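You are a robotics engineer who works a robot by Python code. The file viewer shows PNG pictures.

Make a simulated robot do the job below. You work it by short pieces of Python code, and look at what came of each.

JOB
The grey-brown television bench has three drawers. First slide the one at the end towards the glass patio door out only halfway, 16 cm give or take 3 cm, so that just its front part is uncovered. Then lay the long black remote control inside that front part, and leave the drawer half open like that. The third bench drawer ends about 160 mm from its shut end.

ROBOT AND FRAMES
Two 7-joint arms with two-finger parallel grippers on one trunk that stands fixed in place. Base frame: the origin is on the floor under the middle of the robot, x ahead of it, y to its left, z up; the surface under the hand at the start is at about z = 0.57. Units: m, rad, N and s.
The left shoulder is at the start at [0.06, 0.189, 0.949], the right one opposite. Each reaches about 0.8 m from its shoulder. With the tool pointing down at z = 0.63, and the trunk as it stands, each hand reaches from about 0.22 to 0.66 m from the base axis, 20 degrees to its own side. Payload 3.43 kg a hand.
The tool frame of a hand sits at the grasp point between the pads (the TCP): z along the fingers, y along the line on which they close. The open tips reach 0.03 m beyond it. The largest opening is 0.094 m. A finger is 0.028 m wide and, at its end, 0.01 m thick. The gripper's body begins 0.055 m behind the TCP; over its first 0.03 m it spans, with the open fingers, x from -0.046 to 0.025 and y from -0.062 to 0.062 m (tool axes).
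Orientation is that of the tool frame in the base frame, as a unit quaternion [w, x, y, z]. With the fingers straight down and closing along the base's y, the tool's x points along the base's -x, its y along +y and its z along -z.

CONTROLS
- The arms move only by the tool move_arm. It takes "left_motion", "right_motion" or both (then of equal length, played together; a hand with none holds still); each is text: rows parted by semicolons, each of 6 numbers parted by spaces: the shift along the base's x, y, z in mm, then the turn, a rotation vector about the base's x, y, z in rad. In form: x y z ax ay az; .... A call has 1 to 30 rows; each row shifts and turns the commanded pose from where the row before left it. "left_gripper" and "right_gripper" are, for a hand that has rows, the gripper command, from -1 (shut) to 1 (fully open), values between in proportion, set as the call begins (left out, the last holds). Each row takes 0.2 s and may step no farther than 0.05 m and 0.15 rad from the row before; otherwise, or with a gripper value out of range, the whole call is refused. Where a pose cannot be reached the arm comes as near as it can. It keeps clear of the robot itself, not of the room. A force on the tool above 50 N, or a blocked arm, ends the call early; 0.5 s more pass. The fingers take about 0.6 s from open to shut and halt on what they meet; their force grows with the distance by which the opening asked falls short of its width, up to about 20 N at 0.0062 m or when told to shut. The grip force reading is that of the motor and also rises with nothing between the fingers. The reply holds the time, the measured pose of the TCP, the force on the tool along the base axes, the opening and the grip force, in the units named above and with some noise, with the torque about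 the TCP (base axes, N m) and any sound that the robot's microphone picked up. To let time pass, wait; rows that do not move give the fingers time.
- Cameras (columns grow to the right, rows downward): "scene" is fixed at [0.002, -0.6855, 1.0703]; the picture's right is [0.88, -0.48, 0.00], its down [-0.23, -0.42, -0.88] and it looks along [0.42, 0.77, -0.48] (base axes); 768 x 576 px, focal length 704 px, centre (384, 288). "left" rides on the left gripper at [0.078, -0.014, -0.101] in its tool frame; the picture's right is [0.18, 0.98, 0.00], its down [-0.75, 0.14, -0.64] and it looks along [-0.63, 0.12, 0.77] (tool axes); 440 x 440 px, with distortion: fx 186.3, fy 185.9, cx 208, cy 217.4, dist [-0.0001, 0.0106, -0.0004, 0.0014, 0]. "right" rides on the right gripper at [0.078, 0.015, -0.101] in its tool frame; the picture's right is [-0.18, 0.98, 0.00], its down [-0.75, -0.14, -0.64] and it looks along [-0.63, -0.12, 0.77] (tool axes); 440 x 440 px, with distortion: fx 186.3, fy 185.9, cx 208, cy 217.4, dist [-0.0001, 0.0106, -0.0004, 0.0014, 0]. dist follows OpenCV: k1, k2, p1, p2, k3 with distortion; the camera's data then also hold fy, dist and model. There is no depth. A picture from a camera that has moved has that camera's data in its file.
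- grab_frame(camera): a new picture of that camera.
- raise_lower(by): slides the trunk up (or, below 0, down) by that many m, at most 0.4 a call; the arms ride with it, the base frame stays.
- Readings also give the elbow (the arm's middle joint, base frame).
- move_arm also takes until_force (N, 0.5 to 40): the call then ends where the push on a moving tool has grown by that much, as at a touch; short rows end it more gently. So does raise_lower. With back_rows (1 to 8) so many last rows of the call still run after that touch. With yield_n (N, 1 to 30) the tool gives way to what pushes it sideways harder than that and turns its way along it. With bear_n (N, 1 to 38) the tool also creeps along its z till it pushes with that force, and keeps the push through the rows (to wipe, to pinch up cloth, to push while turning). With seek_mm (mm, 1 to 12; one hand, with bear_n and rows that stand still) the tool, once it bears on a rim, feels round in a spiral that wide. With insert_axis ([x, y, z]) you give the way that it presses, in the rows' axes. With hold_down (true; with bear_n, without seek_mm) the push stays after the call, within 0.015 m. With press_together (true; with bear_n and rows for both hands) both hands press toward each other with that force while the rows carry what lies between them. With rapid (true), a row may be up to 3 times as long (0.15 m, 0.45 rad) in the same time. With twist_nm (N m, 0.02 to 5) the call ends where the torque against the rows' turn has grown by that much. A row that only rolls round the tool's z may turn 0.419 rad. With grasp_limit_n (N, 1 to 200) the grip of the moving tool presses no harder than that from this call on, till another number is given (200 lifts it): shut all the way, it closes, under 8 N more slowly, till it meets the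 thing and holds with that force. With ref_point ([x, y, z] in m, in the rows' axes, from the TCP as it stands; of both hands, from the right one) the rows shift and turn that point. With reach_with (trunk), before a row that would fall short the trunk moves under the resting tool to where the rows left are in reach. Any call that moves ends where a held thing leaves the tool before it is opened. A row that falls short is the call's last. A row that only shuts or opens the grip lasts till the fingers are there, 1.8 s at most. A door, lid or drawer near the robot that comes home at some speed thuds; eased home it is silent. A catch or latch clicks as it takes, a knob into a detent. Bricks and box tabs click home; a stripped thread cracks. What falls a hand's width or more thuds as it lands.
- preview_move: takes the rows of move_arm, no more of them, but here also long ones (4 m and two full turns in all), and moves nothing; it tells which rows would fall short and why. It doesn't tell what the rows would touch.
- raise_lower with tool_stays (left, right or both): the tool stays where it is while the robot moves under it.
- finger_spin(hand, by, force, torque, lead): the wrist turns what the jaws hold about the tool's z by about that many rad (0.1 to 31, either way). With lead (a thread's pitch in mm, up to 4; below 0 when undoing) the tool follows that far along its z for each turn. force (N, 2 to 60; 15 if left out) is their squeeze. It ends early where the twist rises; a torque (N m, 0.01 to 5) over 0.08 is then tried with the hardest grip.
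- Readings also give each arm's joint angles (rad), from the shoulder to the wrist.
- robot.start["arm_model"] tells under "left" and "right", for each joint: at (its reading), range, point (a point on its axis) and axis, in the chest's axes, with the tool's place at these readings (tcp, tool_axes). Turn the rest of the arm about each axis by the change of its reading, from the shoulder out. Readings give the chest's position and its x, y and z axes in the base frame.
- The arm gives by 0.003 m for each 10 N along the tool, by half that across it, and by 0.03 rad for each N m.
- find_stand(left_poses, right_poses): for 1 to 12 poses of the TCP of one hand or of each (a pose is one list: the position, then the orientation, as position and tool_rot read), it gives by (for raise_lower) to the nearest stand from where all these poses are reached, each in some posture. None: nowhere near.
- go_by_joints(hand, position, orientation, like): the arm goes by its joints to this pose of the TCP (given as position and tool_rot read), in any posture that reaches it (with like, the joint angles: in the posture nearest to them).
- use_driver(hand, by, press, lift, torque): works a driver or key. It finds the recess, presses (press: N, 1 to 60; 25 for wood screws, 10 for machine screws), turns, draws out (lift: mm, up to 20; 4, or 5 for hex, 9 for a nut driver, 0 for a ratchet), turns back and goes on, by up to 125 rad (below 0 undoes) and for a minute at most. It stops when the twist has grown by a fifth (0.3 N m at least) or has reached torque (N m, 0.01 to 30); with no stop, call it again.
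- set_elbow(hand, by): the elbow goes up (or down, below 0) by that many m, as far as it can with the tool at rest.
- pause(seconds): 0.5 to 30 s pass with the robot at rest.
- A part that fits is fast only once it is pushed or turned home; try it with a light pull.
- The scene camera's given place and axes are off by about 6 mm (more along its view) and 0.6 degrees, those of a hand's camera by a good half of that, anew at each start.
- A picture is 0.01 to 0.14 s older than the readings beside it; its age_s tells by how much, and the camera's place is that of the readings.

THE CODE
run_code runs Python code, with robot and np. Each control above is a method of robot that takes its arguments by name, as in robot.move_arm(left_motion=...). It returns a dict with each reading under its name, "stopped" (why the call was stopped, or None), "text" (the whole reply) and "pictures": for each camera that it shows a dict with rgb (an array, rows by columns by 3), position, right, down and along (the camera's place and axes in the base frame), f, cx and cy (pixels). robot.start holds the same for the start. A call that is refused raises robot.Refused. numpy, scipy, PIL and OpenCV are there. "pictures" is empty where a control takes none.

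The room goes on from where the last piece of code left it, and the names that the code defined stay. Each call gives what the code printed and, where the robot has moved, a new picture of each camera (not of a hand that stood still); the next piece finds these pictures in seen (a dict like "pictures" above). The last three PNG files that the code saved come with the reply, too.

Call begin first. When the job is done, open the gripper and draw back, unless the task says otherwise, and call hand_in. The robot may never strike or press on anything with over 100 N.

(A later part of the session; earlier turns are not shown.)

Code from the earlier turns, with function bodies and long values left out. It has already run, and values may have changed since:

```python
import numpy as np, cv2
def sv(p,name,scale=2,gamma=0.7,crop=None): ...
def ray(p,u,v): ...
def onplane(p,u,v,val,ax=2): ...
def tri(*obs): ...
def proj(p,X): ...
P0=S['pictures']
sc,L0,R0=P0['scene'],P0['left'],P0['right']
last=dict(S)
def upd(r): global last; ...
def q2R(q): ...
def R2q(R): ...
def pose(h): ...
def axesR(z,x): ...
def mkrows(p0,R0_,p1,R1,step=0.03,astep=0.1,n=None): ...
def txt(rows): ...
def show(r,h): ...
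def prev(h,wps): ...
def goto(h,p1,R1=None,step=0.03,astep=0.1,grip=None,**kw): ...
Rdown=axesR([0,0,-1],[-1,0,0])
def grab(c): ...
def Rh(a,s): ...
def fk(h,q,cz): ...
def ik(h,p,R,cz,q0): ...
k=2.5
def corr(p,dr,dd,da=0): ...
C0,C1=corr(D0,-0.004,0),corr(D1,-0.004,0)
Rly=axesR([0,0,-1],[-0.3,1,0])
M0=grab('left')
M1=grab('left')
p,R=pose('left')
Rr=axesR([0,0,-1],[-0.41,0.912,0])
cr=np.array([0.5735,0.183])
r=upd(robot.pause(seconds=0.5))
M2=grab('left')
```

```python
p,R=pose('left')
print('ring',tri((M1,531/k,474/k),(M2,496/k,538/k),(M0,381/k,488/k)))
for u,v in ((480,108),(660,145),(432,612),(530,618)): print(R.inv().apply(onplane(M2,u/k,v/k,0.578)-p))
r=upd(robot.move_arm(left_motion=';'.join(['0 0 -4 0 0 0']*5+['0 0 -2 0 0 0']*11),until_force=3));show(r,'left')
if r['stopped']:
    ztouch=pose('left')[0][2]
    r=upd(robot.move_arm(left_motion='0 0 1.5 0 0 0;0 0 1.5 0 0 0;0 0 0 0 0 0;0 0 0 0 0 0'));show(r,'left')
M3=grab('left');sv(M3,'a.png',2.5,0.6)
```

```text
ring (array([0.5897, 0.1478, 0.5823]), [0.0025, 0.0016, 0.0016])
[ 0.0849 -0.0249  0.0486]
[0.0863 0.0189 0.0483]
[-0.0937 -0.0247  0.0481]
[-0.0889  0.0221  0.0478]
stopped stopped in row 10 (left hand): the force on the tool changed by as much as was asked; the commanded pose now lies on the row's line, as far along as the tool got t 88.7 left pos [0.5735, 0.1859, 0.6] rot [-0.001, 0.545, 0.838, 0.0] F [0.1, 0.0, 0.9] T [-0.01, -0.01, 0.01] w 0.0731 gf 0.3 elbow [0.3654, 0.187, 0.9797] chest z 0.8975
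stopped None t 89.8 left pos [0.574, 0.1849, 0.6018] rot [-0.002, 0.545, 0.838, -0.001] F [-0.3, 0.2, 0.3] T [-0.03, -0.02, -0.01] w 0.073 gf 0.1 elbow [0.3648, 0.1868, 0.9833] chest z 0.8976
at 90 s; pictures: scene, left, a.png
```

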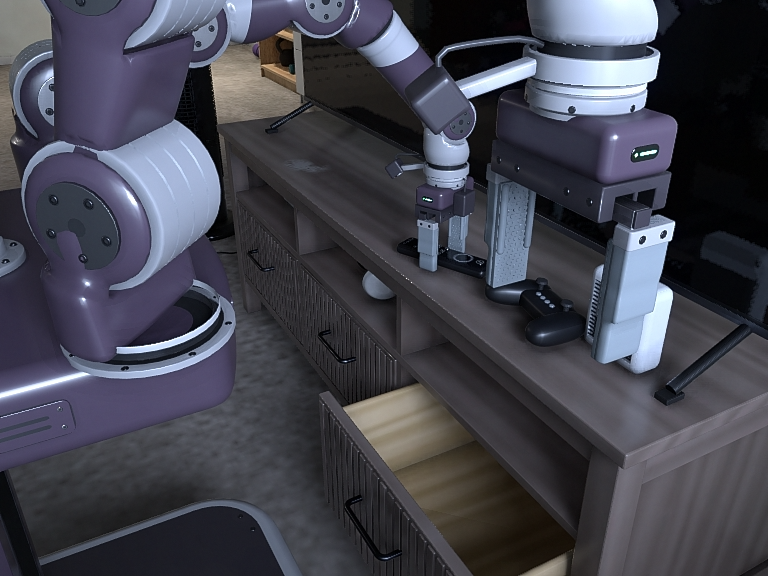

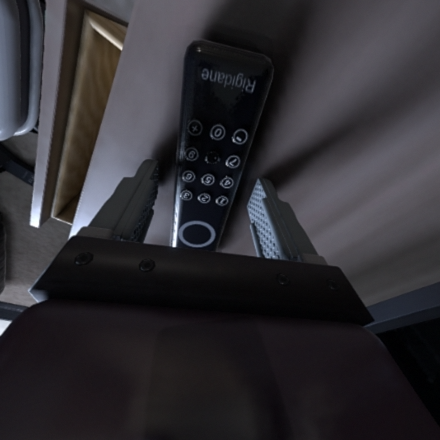

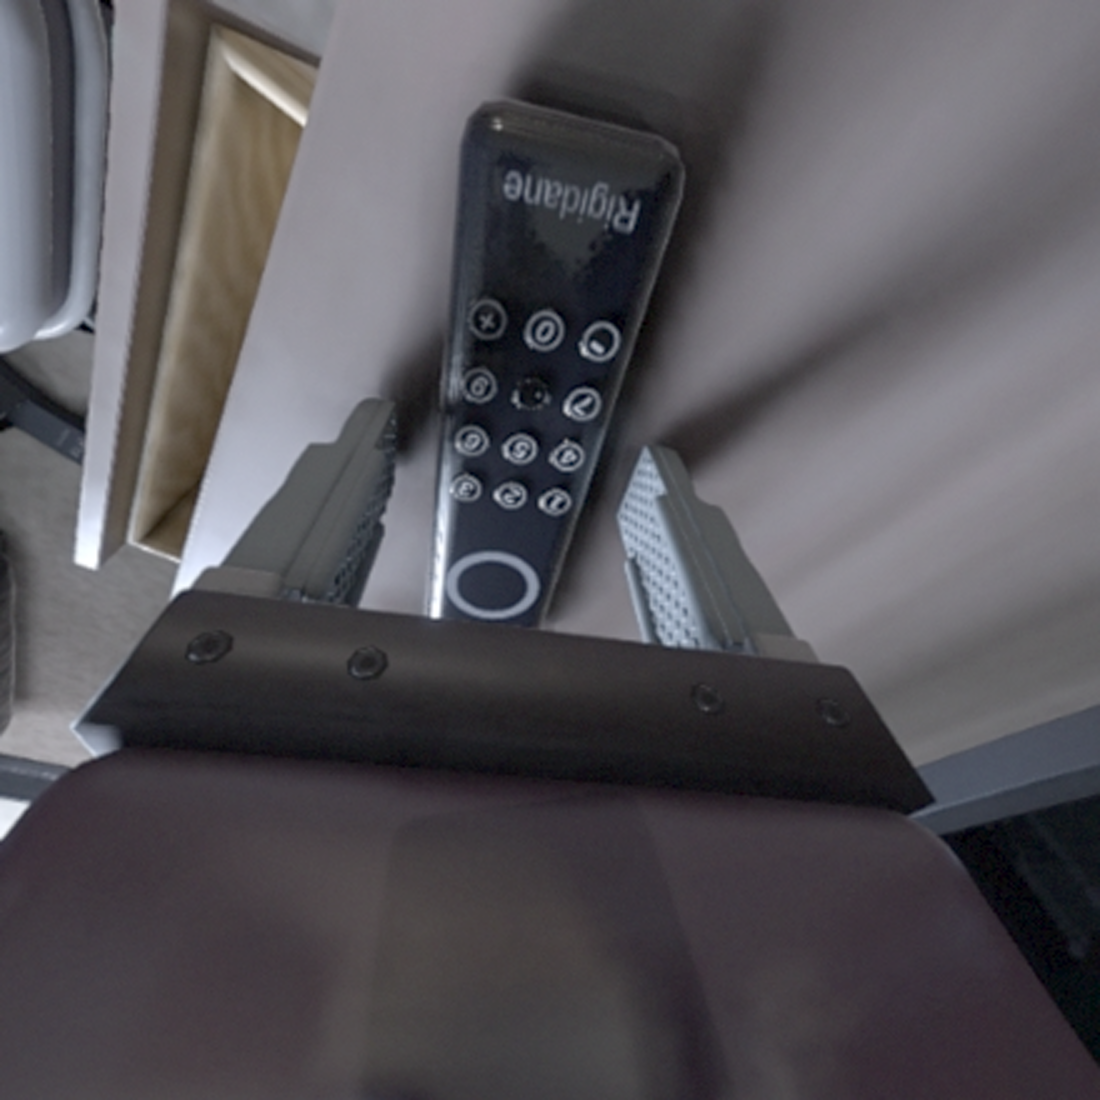

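```python
Z='0 0 0 0 0 0'
r=upd(robot.move_arm(left_motion=';'.join([Z]*5),left_gripper=-1,grasp_limit_n=18));show(r,'left')
r=upd(robot.pause(seconds=0.5));show(r,'left')
pgr=pose('left')[0]
if 0.035<r['left_gripper_width']<0.055:
    r=upd(robot.move_arm(left_motion=';'.join(['0 0 3 0 0 0']*4+['0 0 8 0 0 0']*5)));show(r,'left')
    r=upd(robot.pause(seconds=1));show(r,'left')
M4=grab('left');sv(M4,'a.png',2.5,0.6);sv(grab('scene'),'b.png',6,0.7,crop=(370,130,520,295))
```

```text
stopped None t 91.6 left pos [0.5737, 0.1854, 0.6022] rot [-0.004, 0.545, 0.838, -0.002] F [-0.5, -0.1, 0.0] T [0.08, 0.01, 0.03] w 0.0458 gf 17.0 elbow [0.3646, 0.1841, 0.9857] chest z 0.8976
stopped None t 92.1 left pos [0.5737, 0.1854, 0.6022] rot [-0.004, 0.545, 0.838, -0.002] F [-0.5, 0.1, 0.5] T [0.0, -0.07, -0.08] w 0.0458 gf 17.1 elbow [0.3646, 0.1841, 0.9857] chest z 0.8976
stopped None t 94.4 left pos [0.5738, 0.1842, 0.6536] rot [-0.004, 0.545, 0.838, -0.001] F [1.2, 0.3, -0.9] T [0.02, 0.01, -0.02] w 0.0458 gf 17.4 elbow [0.3527, 0.1844, 1.0215] chest z 0.8976
stopped None t 95.4 left pos [0.5733, 0.1849, 0.6543] rot [-0.004, 0.545, 0.838, -0.001] F [0.0, -0.8, -1.8] T [-0.02, -0.03, 0.03] w 0.0458 gf 17.0 elbow [0.3527, 0.1844, 1.0215] chest z 0.8976
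at 95 s; pictures: scene, left, a.png, b.png
```

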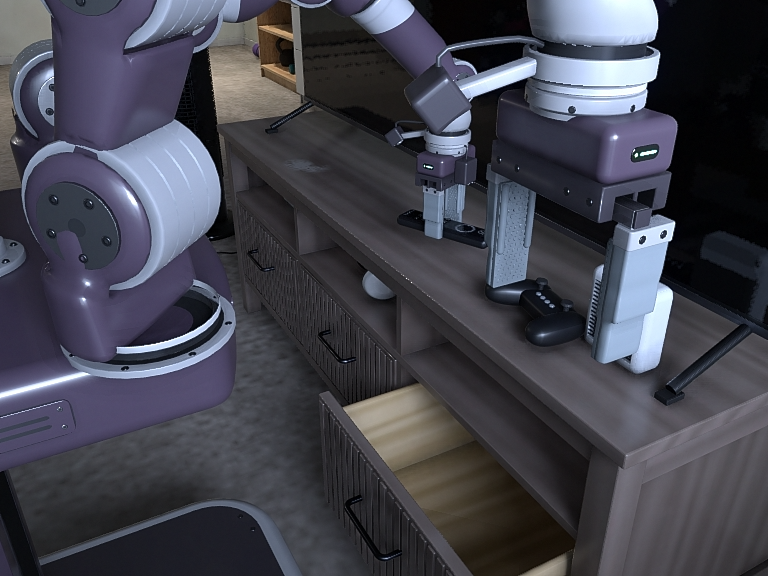

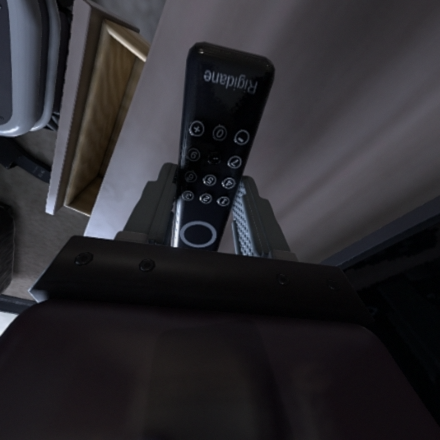

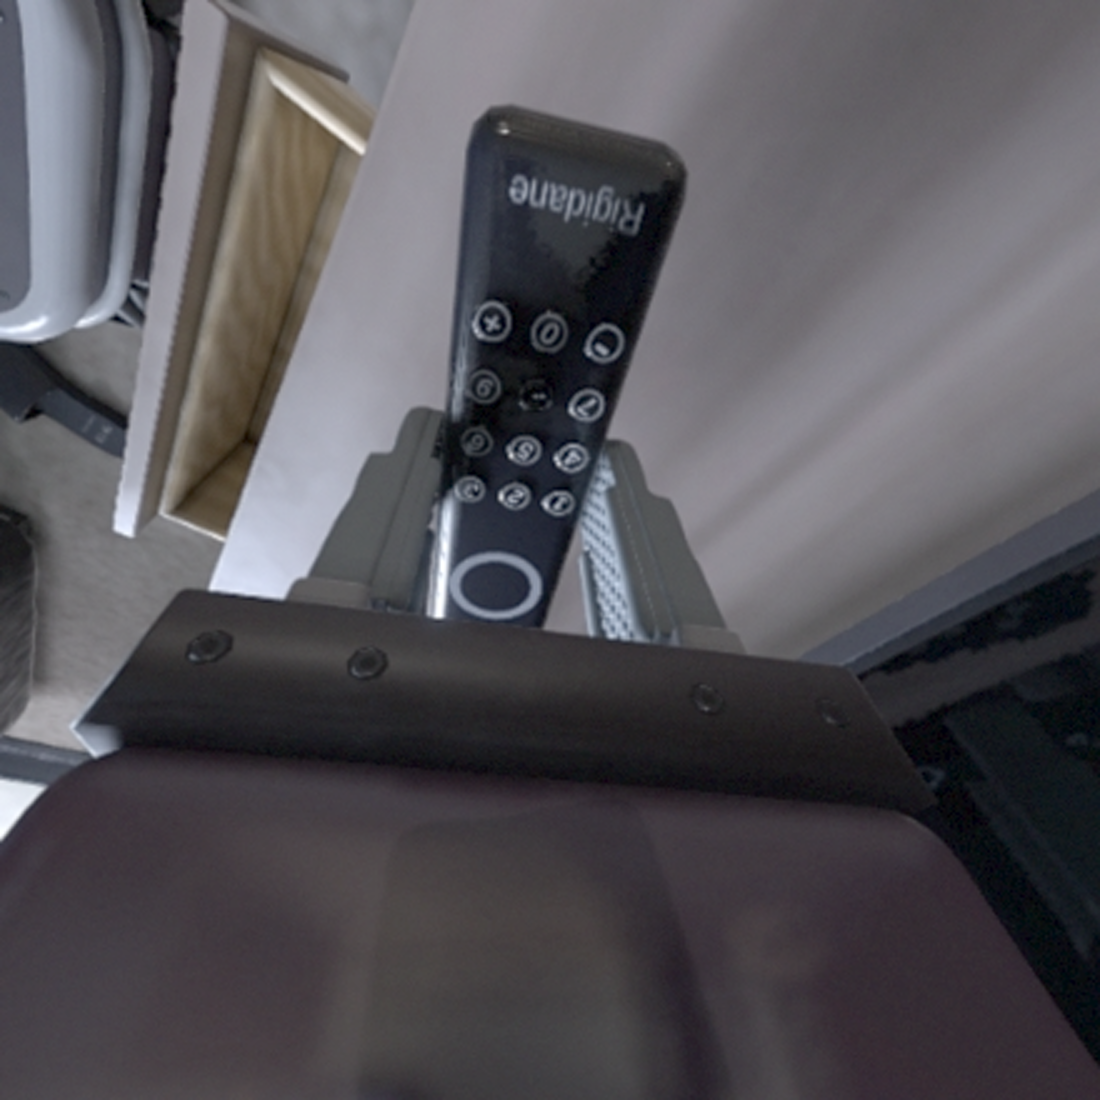

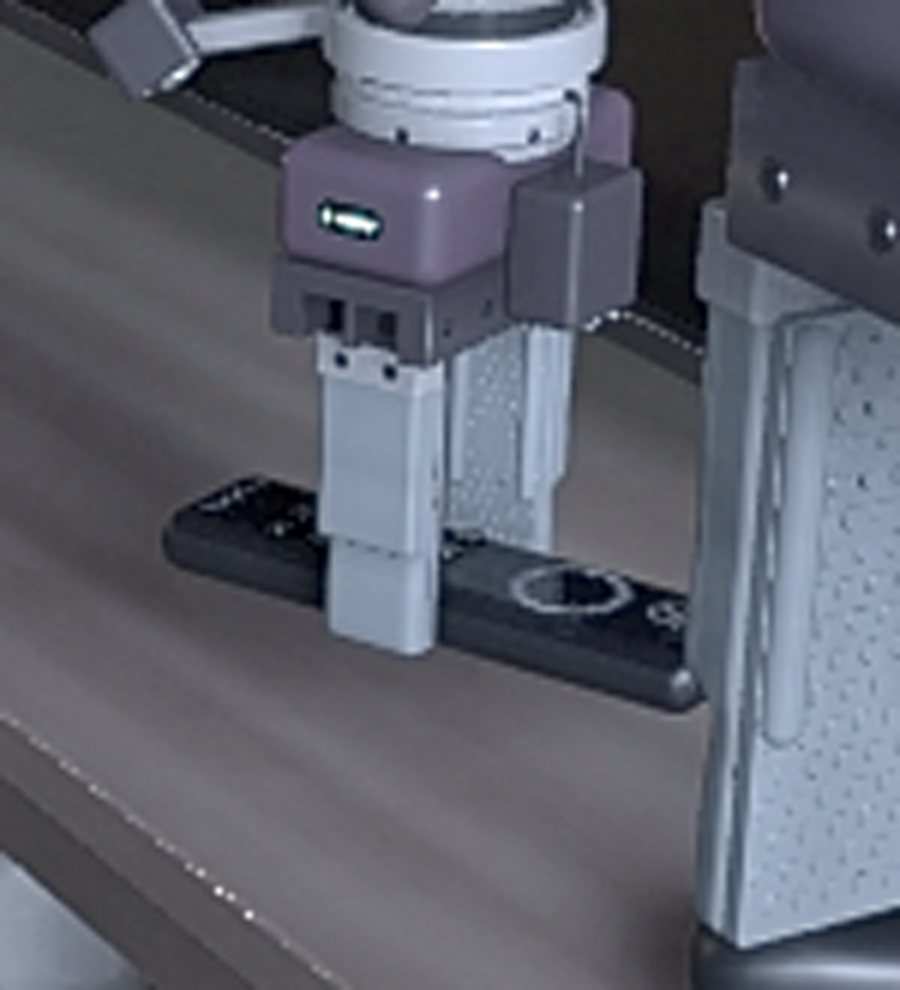

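```python
Rp=axesR([0,0,-1],[0,1,0])
q0=np.array(last['left_joint angles']);print(q0)
def segdist2(a,b,c):
    a,b,c=a[[0,2]],b[[0,2]],np.array(c);t=np.clip((c-a)@(b-a)/((b-a)@(b-a)),0,1);return np.linalg.norm(a+t*(b-a)-c)
for cz in (0.7,0.62,0.55,0.5):
    q=q0
    for z in (0.45,0.35,0.28,0.22,0.175):
        q,e=ik('left',np.array([0.442,0.02,z]),Rp,cz,q)
        pts=fk('left',q,cz)[0]
        print(cz,z,round(e,3),np.round(q,2),np.round(pts[[3,4,5]][:,[0,2]],3).tolist(),'top edge',round(min(segdist2(pts[4],pts[5],(0.495,0.57)),segdist2(pts[6],pts[5],(0.495,0.57))),3),'front',round(segdist2(pts[4],pts[5],(0.369,0.372)),3))
# bench top front edge from the left camera
print([onplane(M4,u/k,v/k,0.57) for u,v in ((414,0),(212,588))],[onplane(M0,u/k,v/k,0.57) for u,v in ((0,225),(1100,435))],[onplane(M1,u/k,v/k,0.57) for u,v in ((466,0),(360,390))])
```

```text
[-0.009  1.019  0.099  1.208 -0.002  0.82  -1.141]
0.7 0.45 0.0 [-0.42  0.73  0.27  1.64  0.    0.5  -1.16] [[0.295, 0.876], [0.361, 0.816], [0.442, 0.655]] top edge 0.055 front 0.292
0.7 0.35 0.0 [-0.42  0.98  0.32  1.49  0.    0.35 -1.16] [[0.328, 0.798], [0.385, 0.728], [0.442, 0.555]] top edge 0.055 front 0.197
0.7 0.28 0.0 [-0.42  1.19  0.32  1.34  0.    0.29 -1.16] [[0.341, 0.734], [0.394, 0.661], [0.442, 0.485]] top edge 0.073 front 0.135
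0.7 0.22 0.0 [-0.42  1.4   0.29  1.17  0.    0.28 -1.16] [[0.343, 0.675], [0.395, 0.602], [0.442, 0.425]] top edge 0.088 front 0.09
0.7 0.175 0.0 [-0.42  1.57  0.25  1.02  0.    0.3  -1.16] [[0.338, 0.628], [0.392, 0.556], [0.442, 0.38]] top edge 0.103 front 0.072
0.62 0.45 0.0 [-0.42  0.58  0.19  1.7   0.    0.68 -1.16] [[0.262, 0.844], [0.336, 0.798], [0.442, 0.655]] top edge 0.055 front 0.292
0.62 0.35 0.0 [-0.42  0.78  0.28  1.62  0.    0.46 -1.16] [[0.303, 0.782], [0.367, 0.72], [0.442, 0.555]] top edge 0.055 front 0.197
0.62 0.28 0.0 [-0.42  0.96  0.31  1.52  0.    0.36 -1.16] [[0.326, 0.727], [0.383, 0.657], [0.442, 0.485]] top edge 0.078 front 0.135
0.62 0.22 0.0 [-0.42  1.13  0.32  1.4   0.    0.3  -1.16] [[0.339, 0.673], [0.392, 0.601], [0.442, 0.425]] top edge 0.09 front 0.09
0.62 0.175 0.0 [-0.42  1.28  0.31  1.28  0.    0.28 -1.16] [[0.343, 0.63], [0.396, 0.557], [0.442, 0.38]] top edge 0.099 front 0.073
0.55 0.45 0.0 [-0.42  0.48  0.11  1.69  0.    0.86 -1.16] [[0.233, 0.804], [0.314, 0.774], [0.442, 0.655]] top edge 0.055 front 0.292
0.55 0.35 0.0 [-0.42  0.63  0.22  1.69  0.    0.61 -1.16] [[0.275, 0.758], [0.346, 0.706], [0.442, 0.555]] top edge 0.055 front 0.197
0.55 0.28 0.0 [-0.42  0.78  0.28  1.63  0.    0.46 -1.16] [[0.303, 0.712], [0.367, 0.65], [0.442, 0.485]] top edge 0.083 front 0.135
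0.55 0.22 0.0 [-0.42  0.93  0.31  1.54  0.    0.37 -1.16] [[0.323, 0.665], [0.381, 0.597], [0.442, 0.425]] top edge 0.098 front 0.09
0.55 0.175 0.0 [-0.42  1.06  0.32  1.45  0.    0.32 -1.16] [[0.335, 0.626], [0.389, 0.555], [0.442, 0.38]] top edge 0.106 front 0.072
0.5 0.45 0.027 [-0.42  0.55 -0.21  1.82  0.    0.96 -1.16] [[0.213, 0.775], [0.296, 0.756], [0.437, 0.654]] top edge 0.058 front 0.29
0.5 0.35 0.0 [-0.42  0.69 -0.11  1.86  0.    0.71 -1.16] [[0.257, 0.738], [0.332, 0.695], [0.442, 0.555]] top edge 0.055 front 0.197
0.5 0.28 0.0 [-0.42  0.81 -0.05  1.84  0.    0.54 -1.16] [[0.288, 0.7], [0.356, 0.643], [0.442, 0.485]] top edge 0.087 front 0.135
0.5 0.22 0.0 [-0.42  0.95 -0.    1.78  0.    0.41 -1.16] [[0.313, 0.659], [0.374, 0.593], [0.442, 0.425]] top edge 0.103 front 0.09
0.5 0.175 0.0 [-0.42  1.06  0.02  1.72  0.    0.34 -1.16] [[0.329, 0.623], [0.385, 0.553], [0.442, 0.38]] top edge 0.109 front 0.072
[array([0.4912, 0.2599, 0.57  ]), array([0.4937, 0.0004, 0.57  ])] [array([ 0.4927, -0.0172,  0.57  ]), array([0.488 , 0.5498, 0.57  ])] [array([0.4901, 0.2909, 0.57  ]), array([0.4928, 0.1474, 0.57  ])]
at 95 s; pictures: none, as the robot has not moved
```

```python
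a=prev('left',[([0.52,0.17,0.70],Rr),([0.41,0.02,0.70],Rp)])
if 'every row' in a['text']:
    goto('left',[0.52,0.17,0.70],Rr,step=0.015)
    goto('left',[0.41,0.02,0.70],Rp,step=0.015,astep=0.05)
    r=upd(robot.raise_lower(by=-0.24,until_force=6));show(r,'left')
    N0=grab('left');sv(N0,'a.png',2.5,0.6)
    a=prev('left',[([0.415,0.02,0.42],Rp),([0.43,0.02,0.385],Rp),([0.433,0.02,0.32],Rp),([0.442,0.02,0.30],Rp),([0.442,0.02,0.16],Rp)])
```

```text
every row is in reach
stopped None t 96.7 left pos [0.5177, 0.169, 0.7005] rot [0.003, 0.541, 0.841, 0.002] F [-1.0, 1.3, -1.0] T [0.0, 0.0, -0.02] w 0.0458 gf 17.1 elbow [0.3128, 0.177, 1.0875] chest z 0.8976
stopped None t 99.9 left pos [0.4141, 0.0194, 0.7001] rot [-0.002, 0.706, 0.708, -0.002] F [-0.1, 0.0, -1.1] T [-0.01, 0.0, -0.01] w 0.0458 gf 16.9 elbow [0.2607, 0.094, 1.1176] chest z 0.8976
stopped None t 115.3 left pos [0.4126, 0.0212, 0.4595] rot [-0.003, 0.709, 0.705, -0.001] F [-0.1, -0.5, -0.9] T [0.0, -0.02, 0.02] w 0.0458 gf 16.5 elbow [0.264, 0.091, 0.8806] chest z 0.6625
every row is in reach
at 115 s; pictures: scene, right, left, a.png
```

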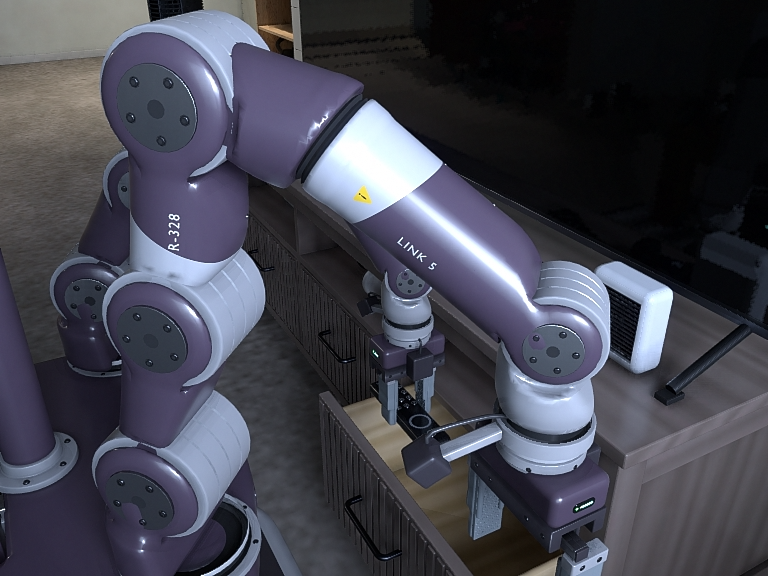

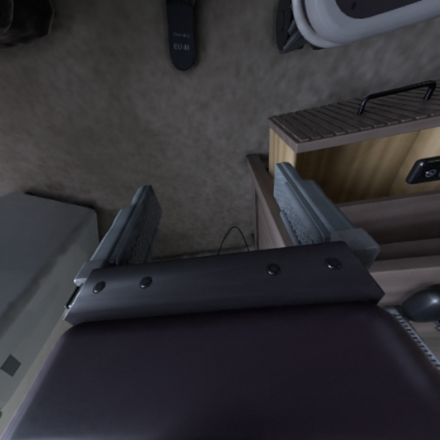

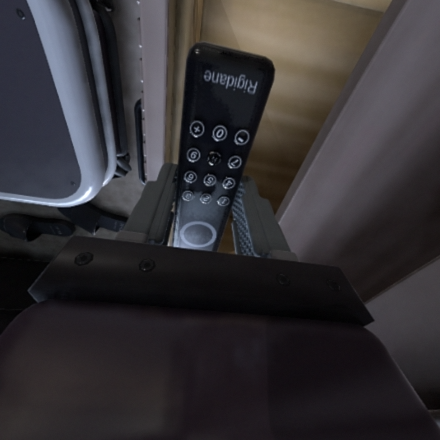

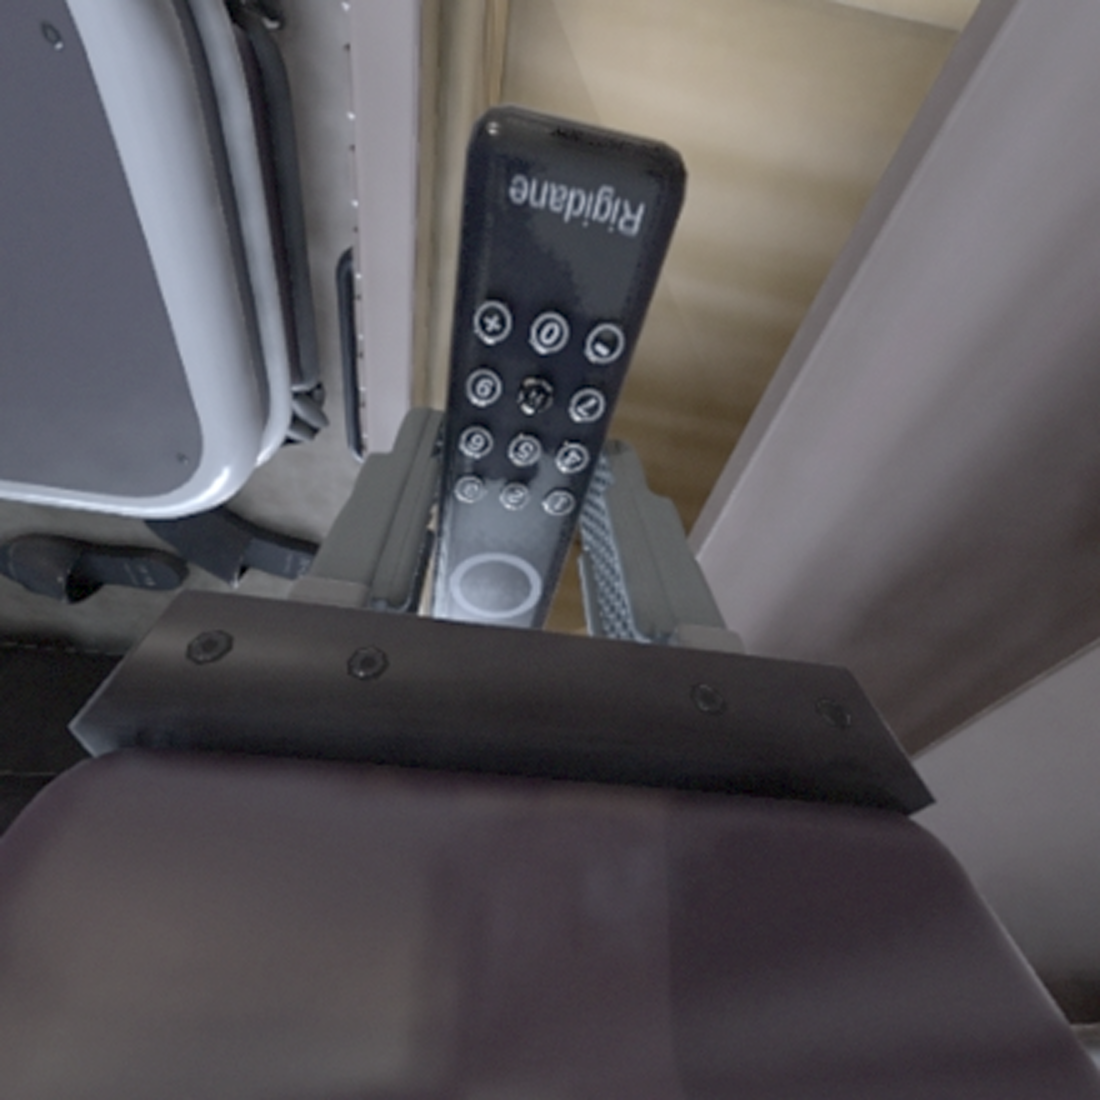

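```python
for z in (0.38,0.39,0.40): print(z,[onplane(N0,u/k,v/k,z) for u,v in ((1015,0),(697,555))],[onplane(N0,u/k,v/k,z-0.018) for u,v in ((985,0),(690,535))],[onplane(C,u/k,v/k,z-0.018)[:2] for C,u,v in ((C0,0,240),(C0,262,582),(C1,200,66),(C1,450,645))])
Rw=axesR([0.05,0.45,-0.9],[0,-1,0])
a=prev('right',[([0.39,-0.35,0.54],Rw)])
if 'every row' in a['text']:
    goto('right',[0.39,-0.35,0.54],Rw,step=0.02,astep=0.08)
goto('left',[0.417,0.02,0.42],Rp,step=0.005,until_force=4)
goto('left',[0.431,0.02,0.385],Rp,step=0.005,until_force=4)
W0=grab('right');sv(W0['rgb'][::-1,::-1],'a.png',2.5,0.6);N1=grab('left');sv(N1,'b.png',2.5,0.6)
```

```text
0.38 [array([0.5143, 0.1458, 0.38  ]), array([ 0.5159, -0.0398,  0.38  ])] [array([0.5179, 0.1496, 0.362 ]), array([ 0.5178, -0.0408,  0.362 ])] [array([ 0.5235, -0.1151]), array([0.5247, 0.0755]), array([ 0.5156, -0.2269]), array([0.521 , 0.1568])]
0.39 [array([0.5079, 0.1432, 0.39  ]), array([ 0.5094, -0.0321,  0.39  ])] [array([0.512, 0.147, 0.372]), array([ 0.5118, -0.0337,  0.372 ])] [array([ 0.5142, -0.1147]), array([0.5154, 0.0672]), array([ 0.511 , -0.2252]), array([0.5162, 0.1444])]
0.4 [array([0.5015, 0.1406, 0.4   ]), array([ 0.503 , -0.0244,  0.4   ])] [array([0.506 , 0.1444, 0.382 ]), array([ 0.5058, -0.0267,  0.382 ])] [array([ 0.5049, -0.1143]), array([0.506, 0.059]), array([ 0.5064, -0.2235]), array([0.5115, 0.132 ])]
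right hand would fall short: row 1 (row 1: joint 6 at its end (1 is at the shoulder); short by 0.022 m and 0.244 rad; another posture of the arm reaches the last pose; with reach_with the robot looks for a place from which the rows are in reach)
stopped None t 117.4 left pos [0.4193, 0.0184, 0.4202] rot [0.001, 0.706, 0.709, 0.0] F [0.5, -0.6, -2.0] T [-0.02, 0.01, 0.0] w 0.0458 gf 16.7 elbow [0.2803, 0.0824, 0.8534] chest z 0.6625
stopped None t 119.4 left pos [0.4303, 0.0224, 0.3852] rot [0.001, 0.706, 0.709, 0.0] F [0.1, 0.5, -1.5] T [-0.02, -0.03, 0.0] w 0.0458 gf 16.5 elbow [0.3007, 0.0822, 0.8244] chest z 0.6625
at 119 s; pictures: scene, left, a.png, b.png
```

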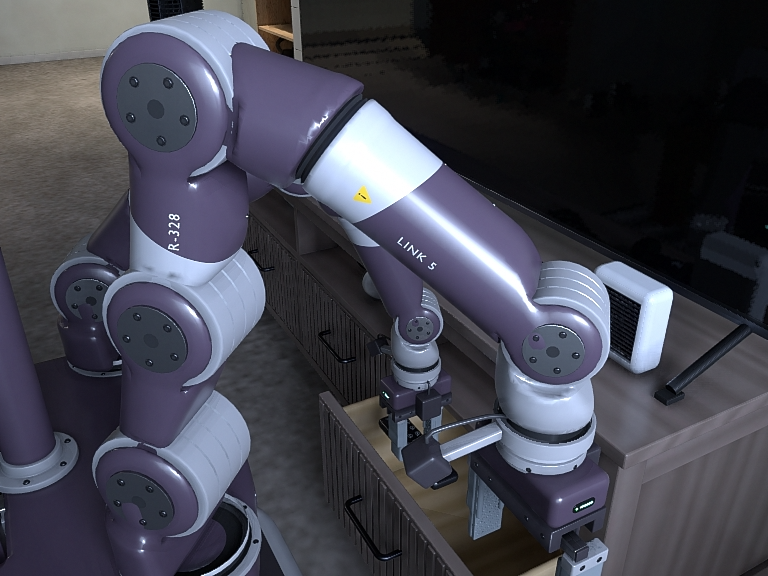

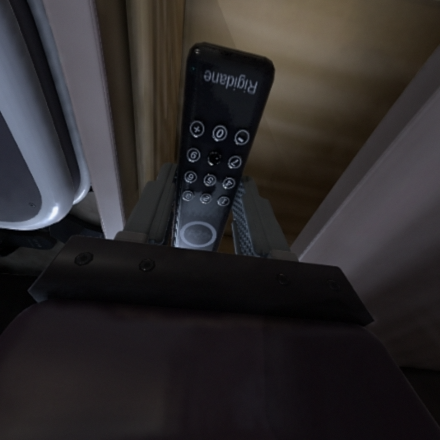

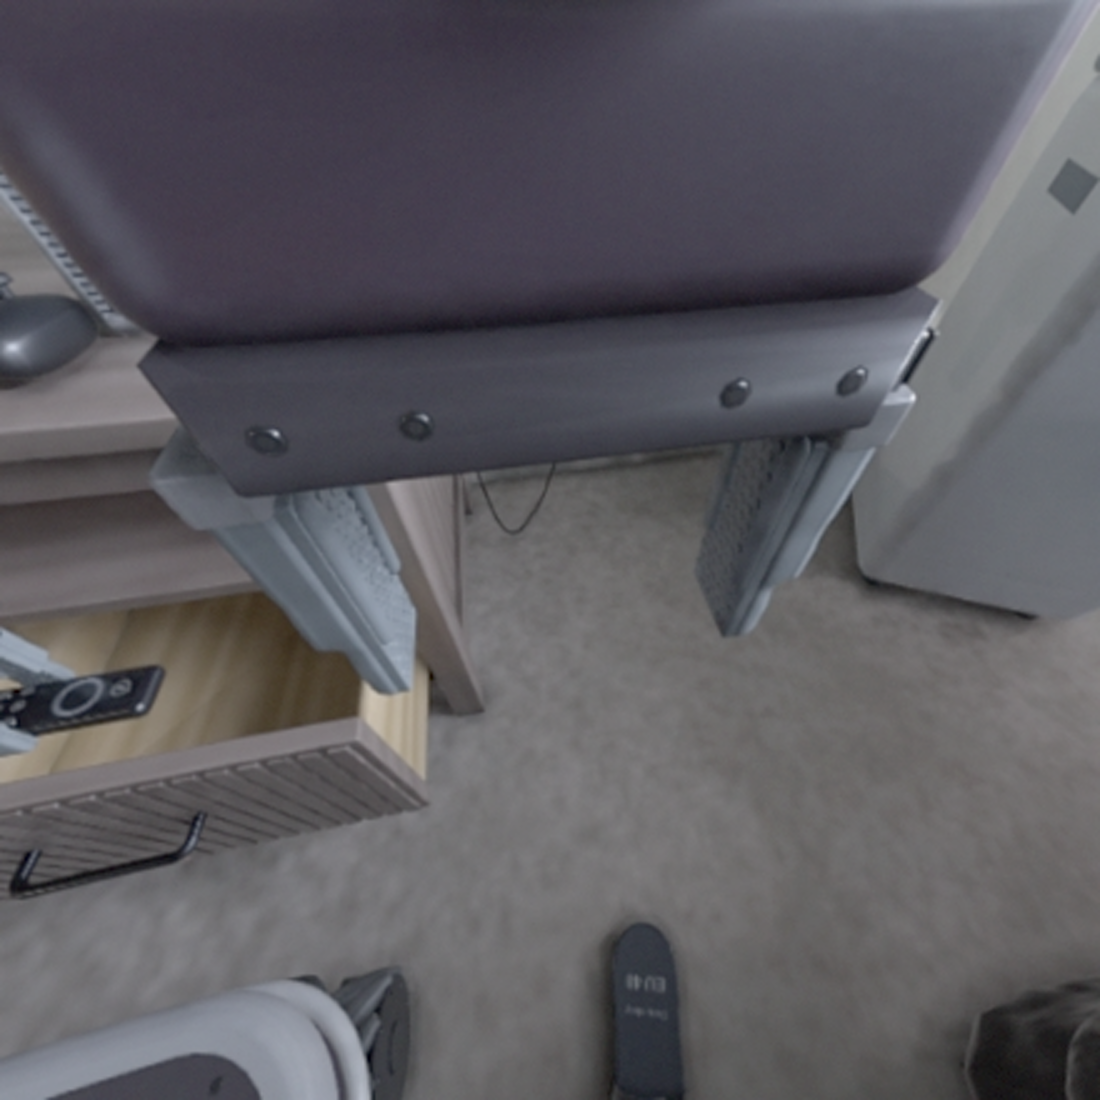

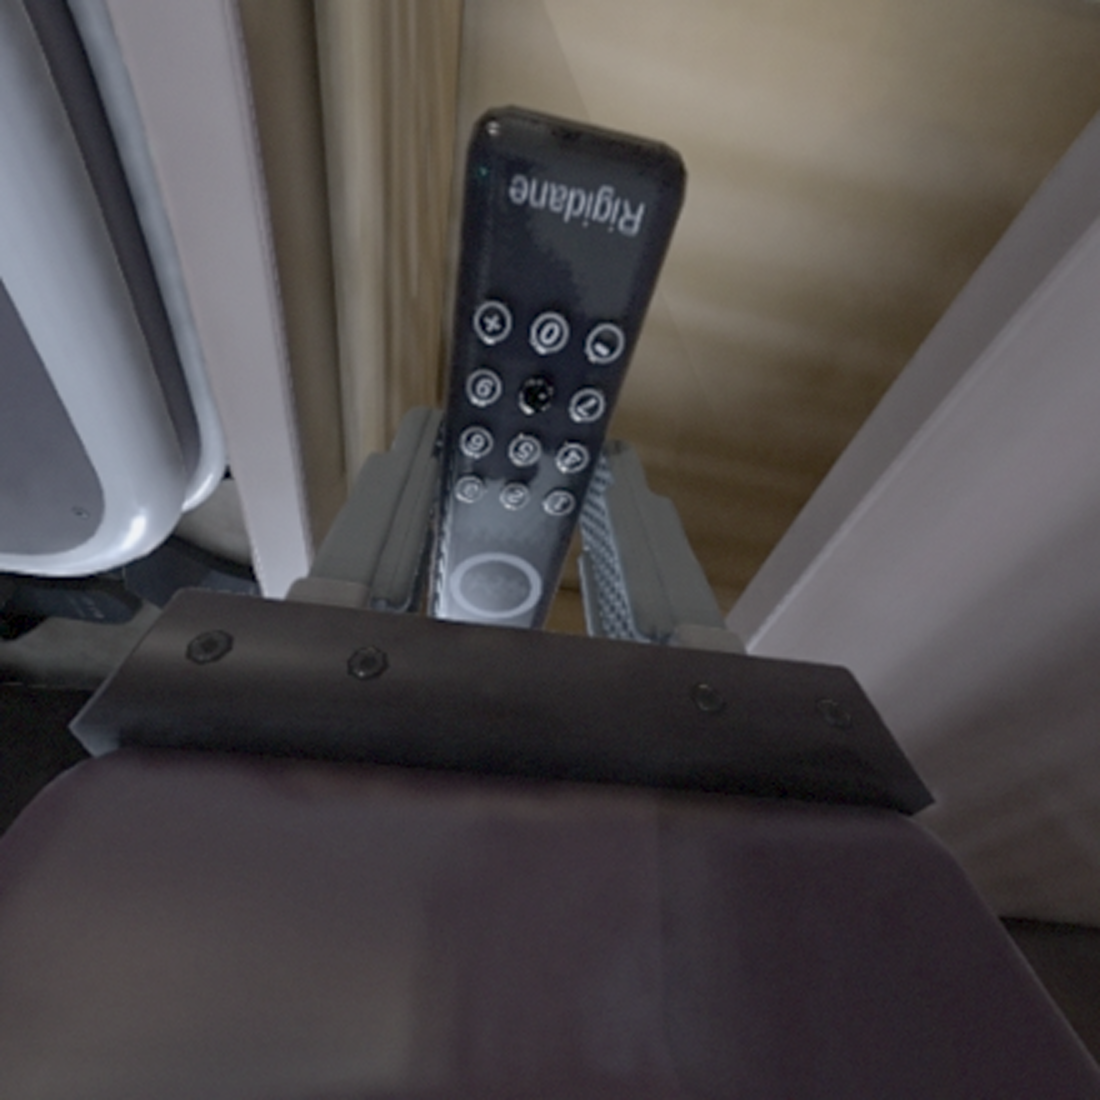

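```python
ok=None
for pw,Rw in (([0.37,-0.33,0.48],axesR([0.2,0.42,-0.9],[-0.2,-1,0])),([0.35,-0.32,0.48],axesR([0.25,0.35,-0.9],[-0.3,-1,0]))):
    a=prev('right',[(pw,Rw)])
    if 'every row' in a['text']: ok=(pw,Rw);break
if ok:
    goto('right',ok[0],ok[1],step=0.02,astep=0.08)
    W0=grab('right');sv(W0['rgb'][::-1,::-1],'a.png',2.5,0.6)
```

```text
every row is in reach
stopped None t 123.8 right pos [0.3694, -0.3311, 0.4794] rot [0.215, -0.625, 0.743, 0.099] F [-0.6, 0.5, -0.1] T [-0.04, -0.03, 0.0] w 0.0936 gf 0.1 elbow [0.2222, -0.3269, 0.8968] chest z 0.6625
at 124 s; pictures: scene, right, a.png
```

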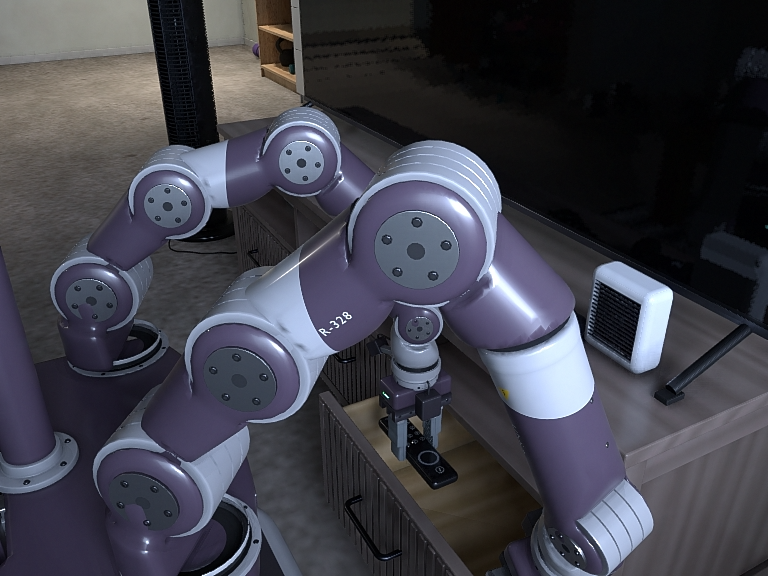

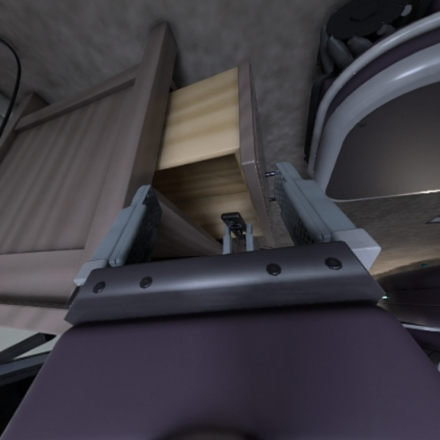

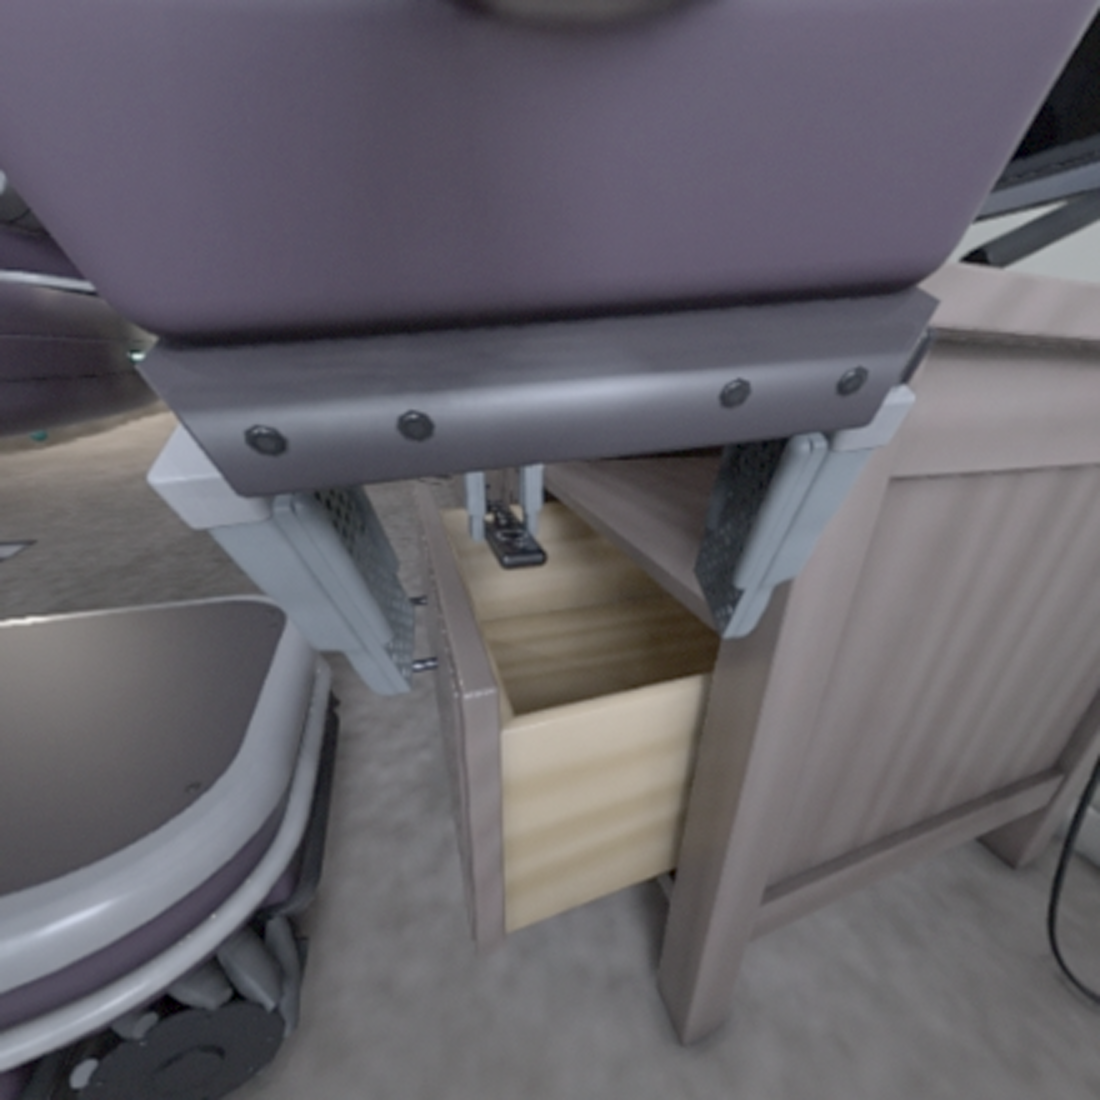

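```python
r=goto('left',[0.436,0.02,0.33],Rp,step=0.005,until_force=4)
if not r['stopped']: r=goto('left',[0.441,0.02,0.30],Rp,step=0.005,until_force=4)
if not r['stopped']: r=goto('left',[0.441,0.02,0.26],Rp,step=0.005,until_force=4)
W1=grab('right');sv(W1['rgb'][::-1,::-1],'a.png',6,0.6,crop=(140,170,300,310))
```

```text
stopped None t 126.5 left pos [0.4351, 0.0193, 0.3289] rot [-0.001, 0.709, 0.706, -0.001] F [0.7, -0.6, -2.0] T [0.04, -0.01, 0.0] w 0.0458 gf 17.0 elbow [0.3199, 0.0698, 0.7782] chest z 0.6625
stopped None t 128.2 left pos [0.4428, 0.0186, 0.3019] rot [-0.001, 0.709, 0.706, -0.001] F [0.4, 0.2, -1.0] T [-0.02, 0.02, -0.01] w 0.0458 gf 17.2 elbow [0.3293, 0.0715, 0.7514] chest z 0.6625
stopped None t 130.5 left pos [0.4396, 0.0211, 0.2603] rot [0.003, 0.706, 0.708, 0.001] F [0.6, 0.1, -1.3] T [0.04, 0.0, -0.01] w 0.0458 gf 16.9 elbow [0.338, 0.0692, 0.7168] chest z 0.6625
at 131 s; pictures: scene, left, a.png
```

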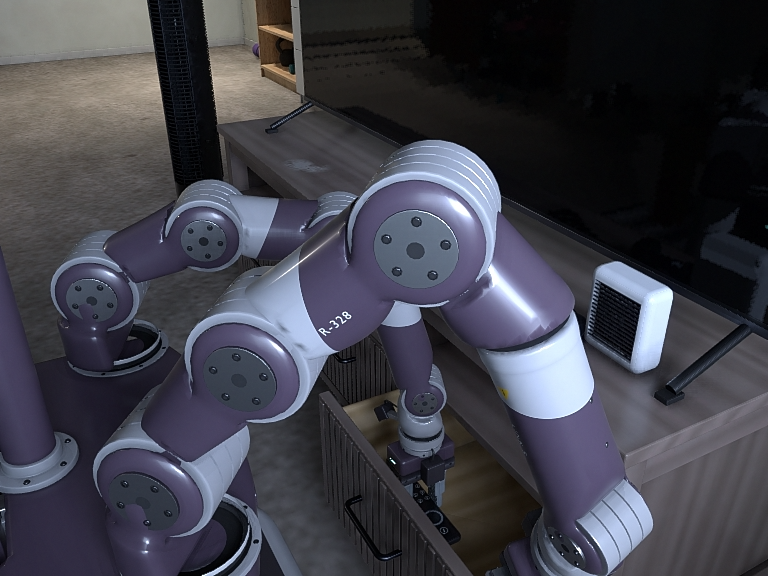

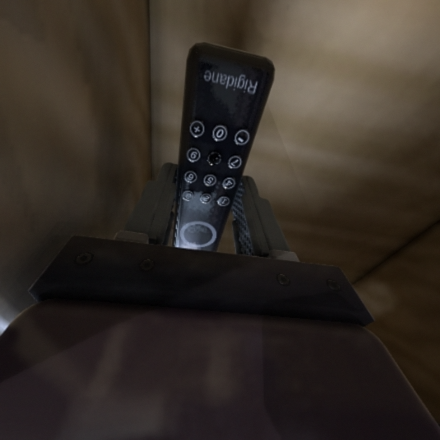

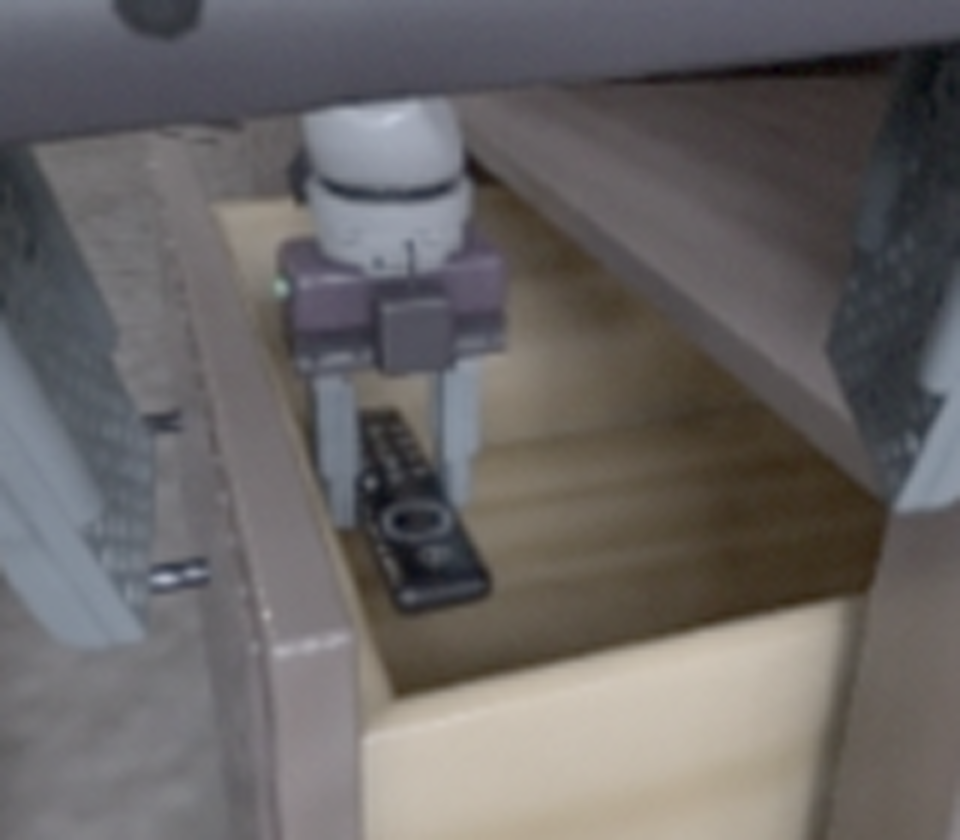

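```python
r=goto('left',[0.441,0.02,0.21],Rp,step=0.005,until_force=4)
if not r['stopped']:
    r=upd(robot.move_arm(left_motion=';'.join(['0 0 -2 0 0 0']*28),until_force=3.5));show(r,'left')
r=upd(robot.pause(seconds=1));show(r,'left')
W2=grab('right');sv(W2['rgb'][::-1,::-1],'a.png',6,0.6,crop=(140,170,300,310));N2=grab('left');sv(N2,'b.png',2.5,0.5)
```

```text
stopped None t 133.7 left pos [0.441, 0.0211, 0.2073] rot [0.001, 0.706, 0.708, 0.0] F [0.6, 0.4, -1.2] T [0.03, 0.0, -0.01] w 0.0458 gf 17.3 elbow [0.3415, 0.0639, 0.6615] chest z 0.6625
stopped stopped in row 12 (left hand): the force on the tool changed by as much as was asked; the commanded pose now lies on the row's line, as far along as the tool got t 136.6 left pos [0.4415, 0.0201, 0.19] rot [-0.001, 0.706, 0.708, 0.001] F [-0.1, 0.2, 0.0] T [-0.04, 0.03, 0.01] w 0.0458 gf 17.0 elbow [0.3427, 0.0635, 0.6475] chest z 0.6625
stopped None t 137.6 left pos [0.4415, 0.0184, 0.1894] rot [-0.001, 0.706, 0.708, 0.001] F [-0.5, -0.1, -0.5] T [-0.1, 0.02, 0.02] w 0.0458 gf 17.1 elbow [0.3433, 0.0639, 0.6479] chest z 0.6625
at 138 s; pictures: scene, left, a.png, b.png
```

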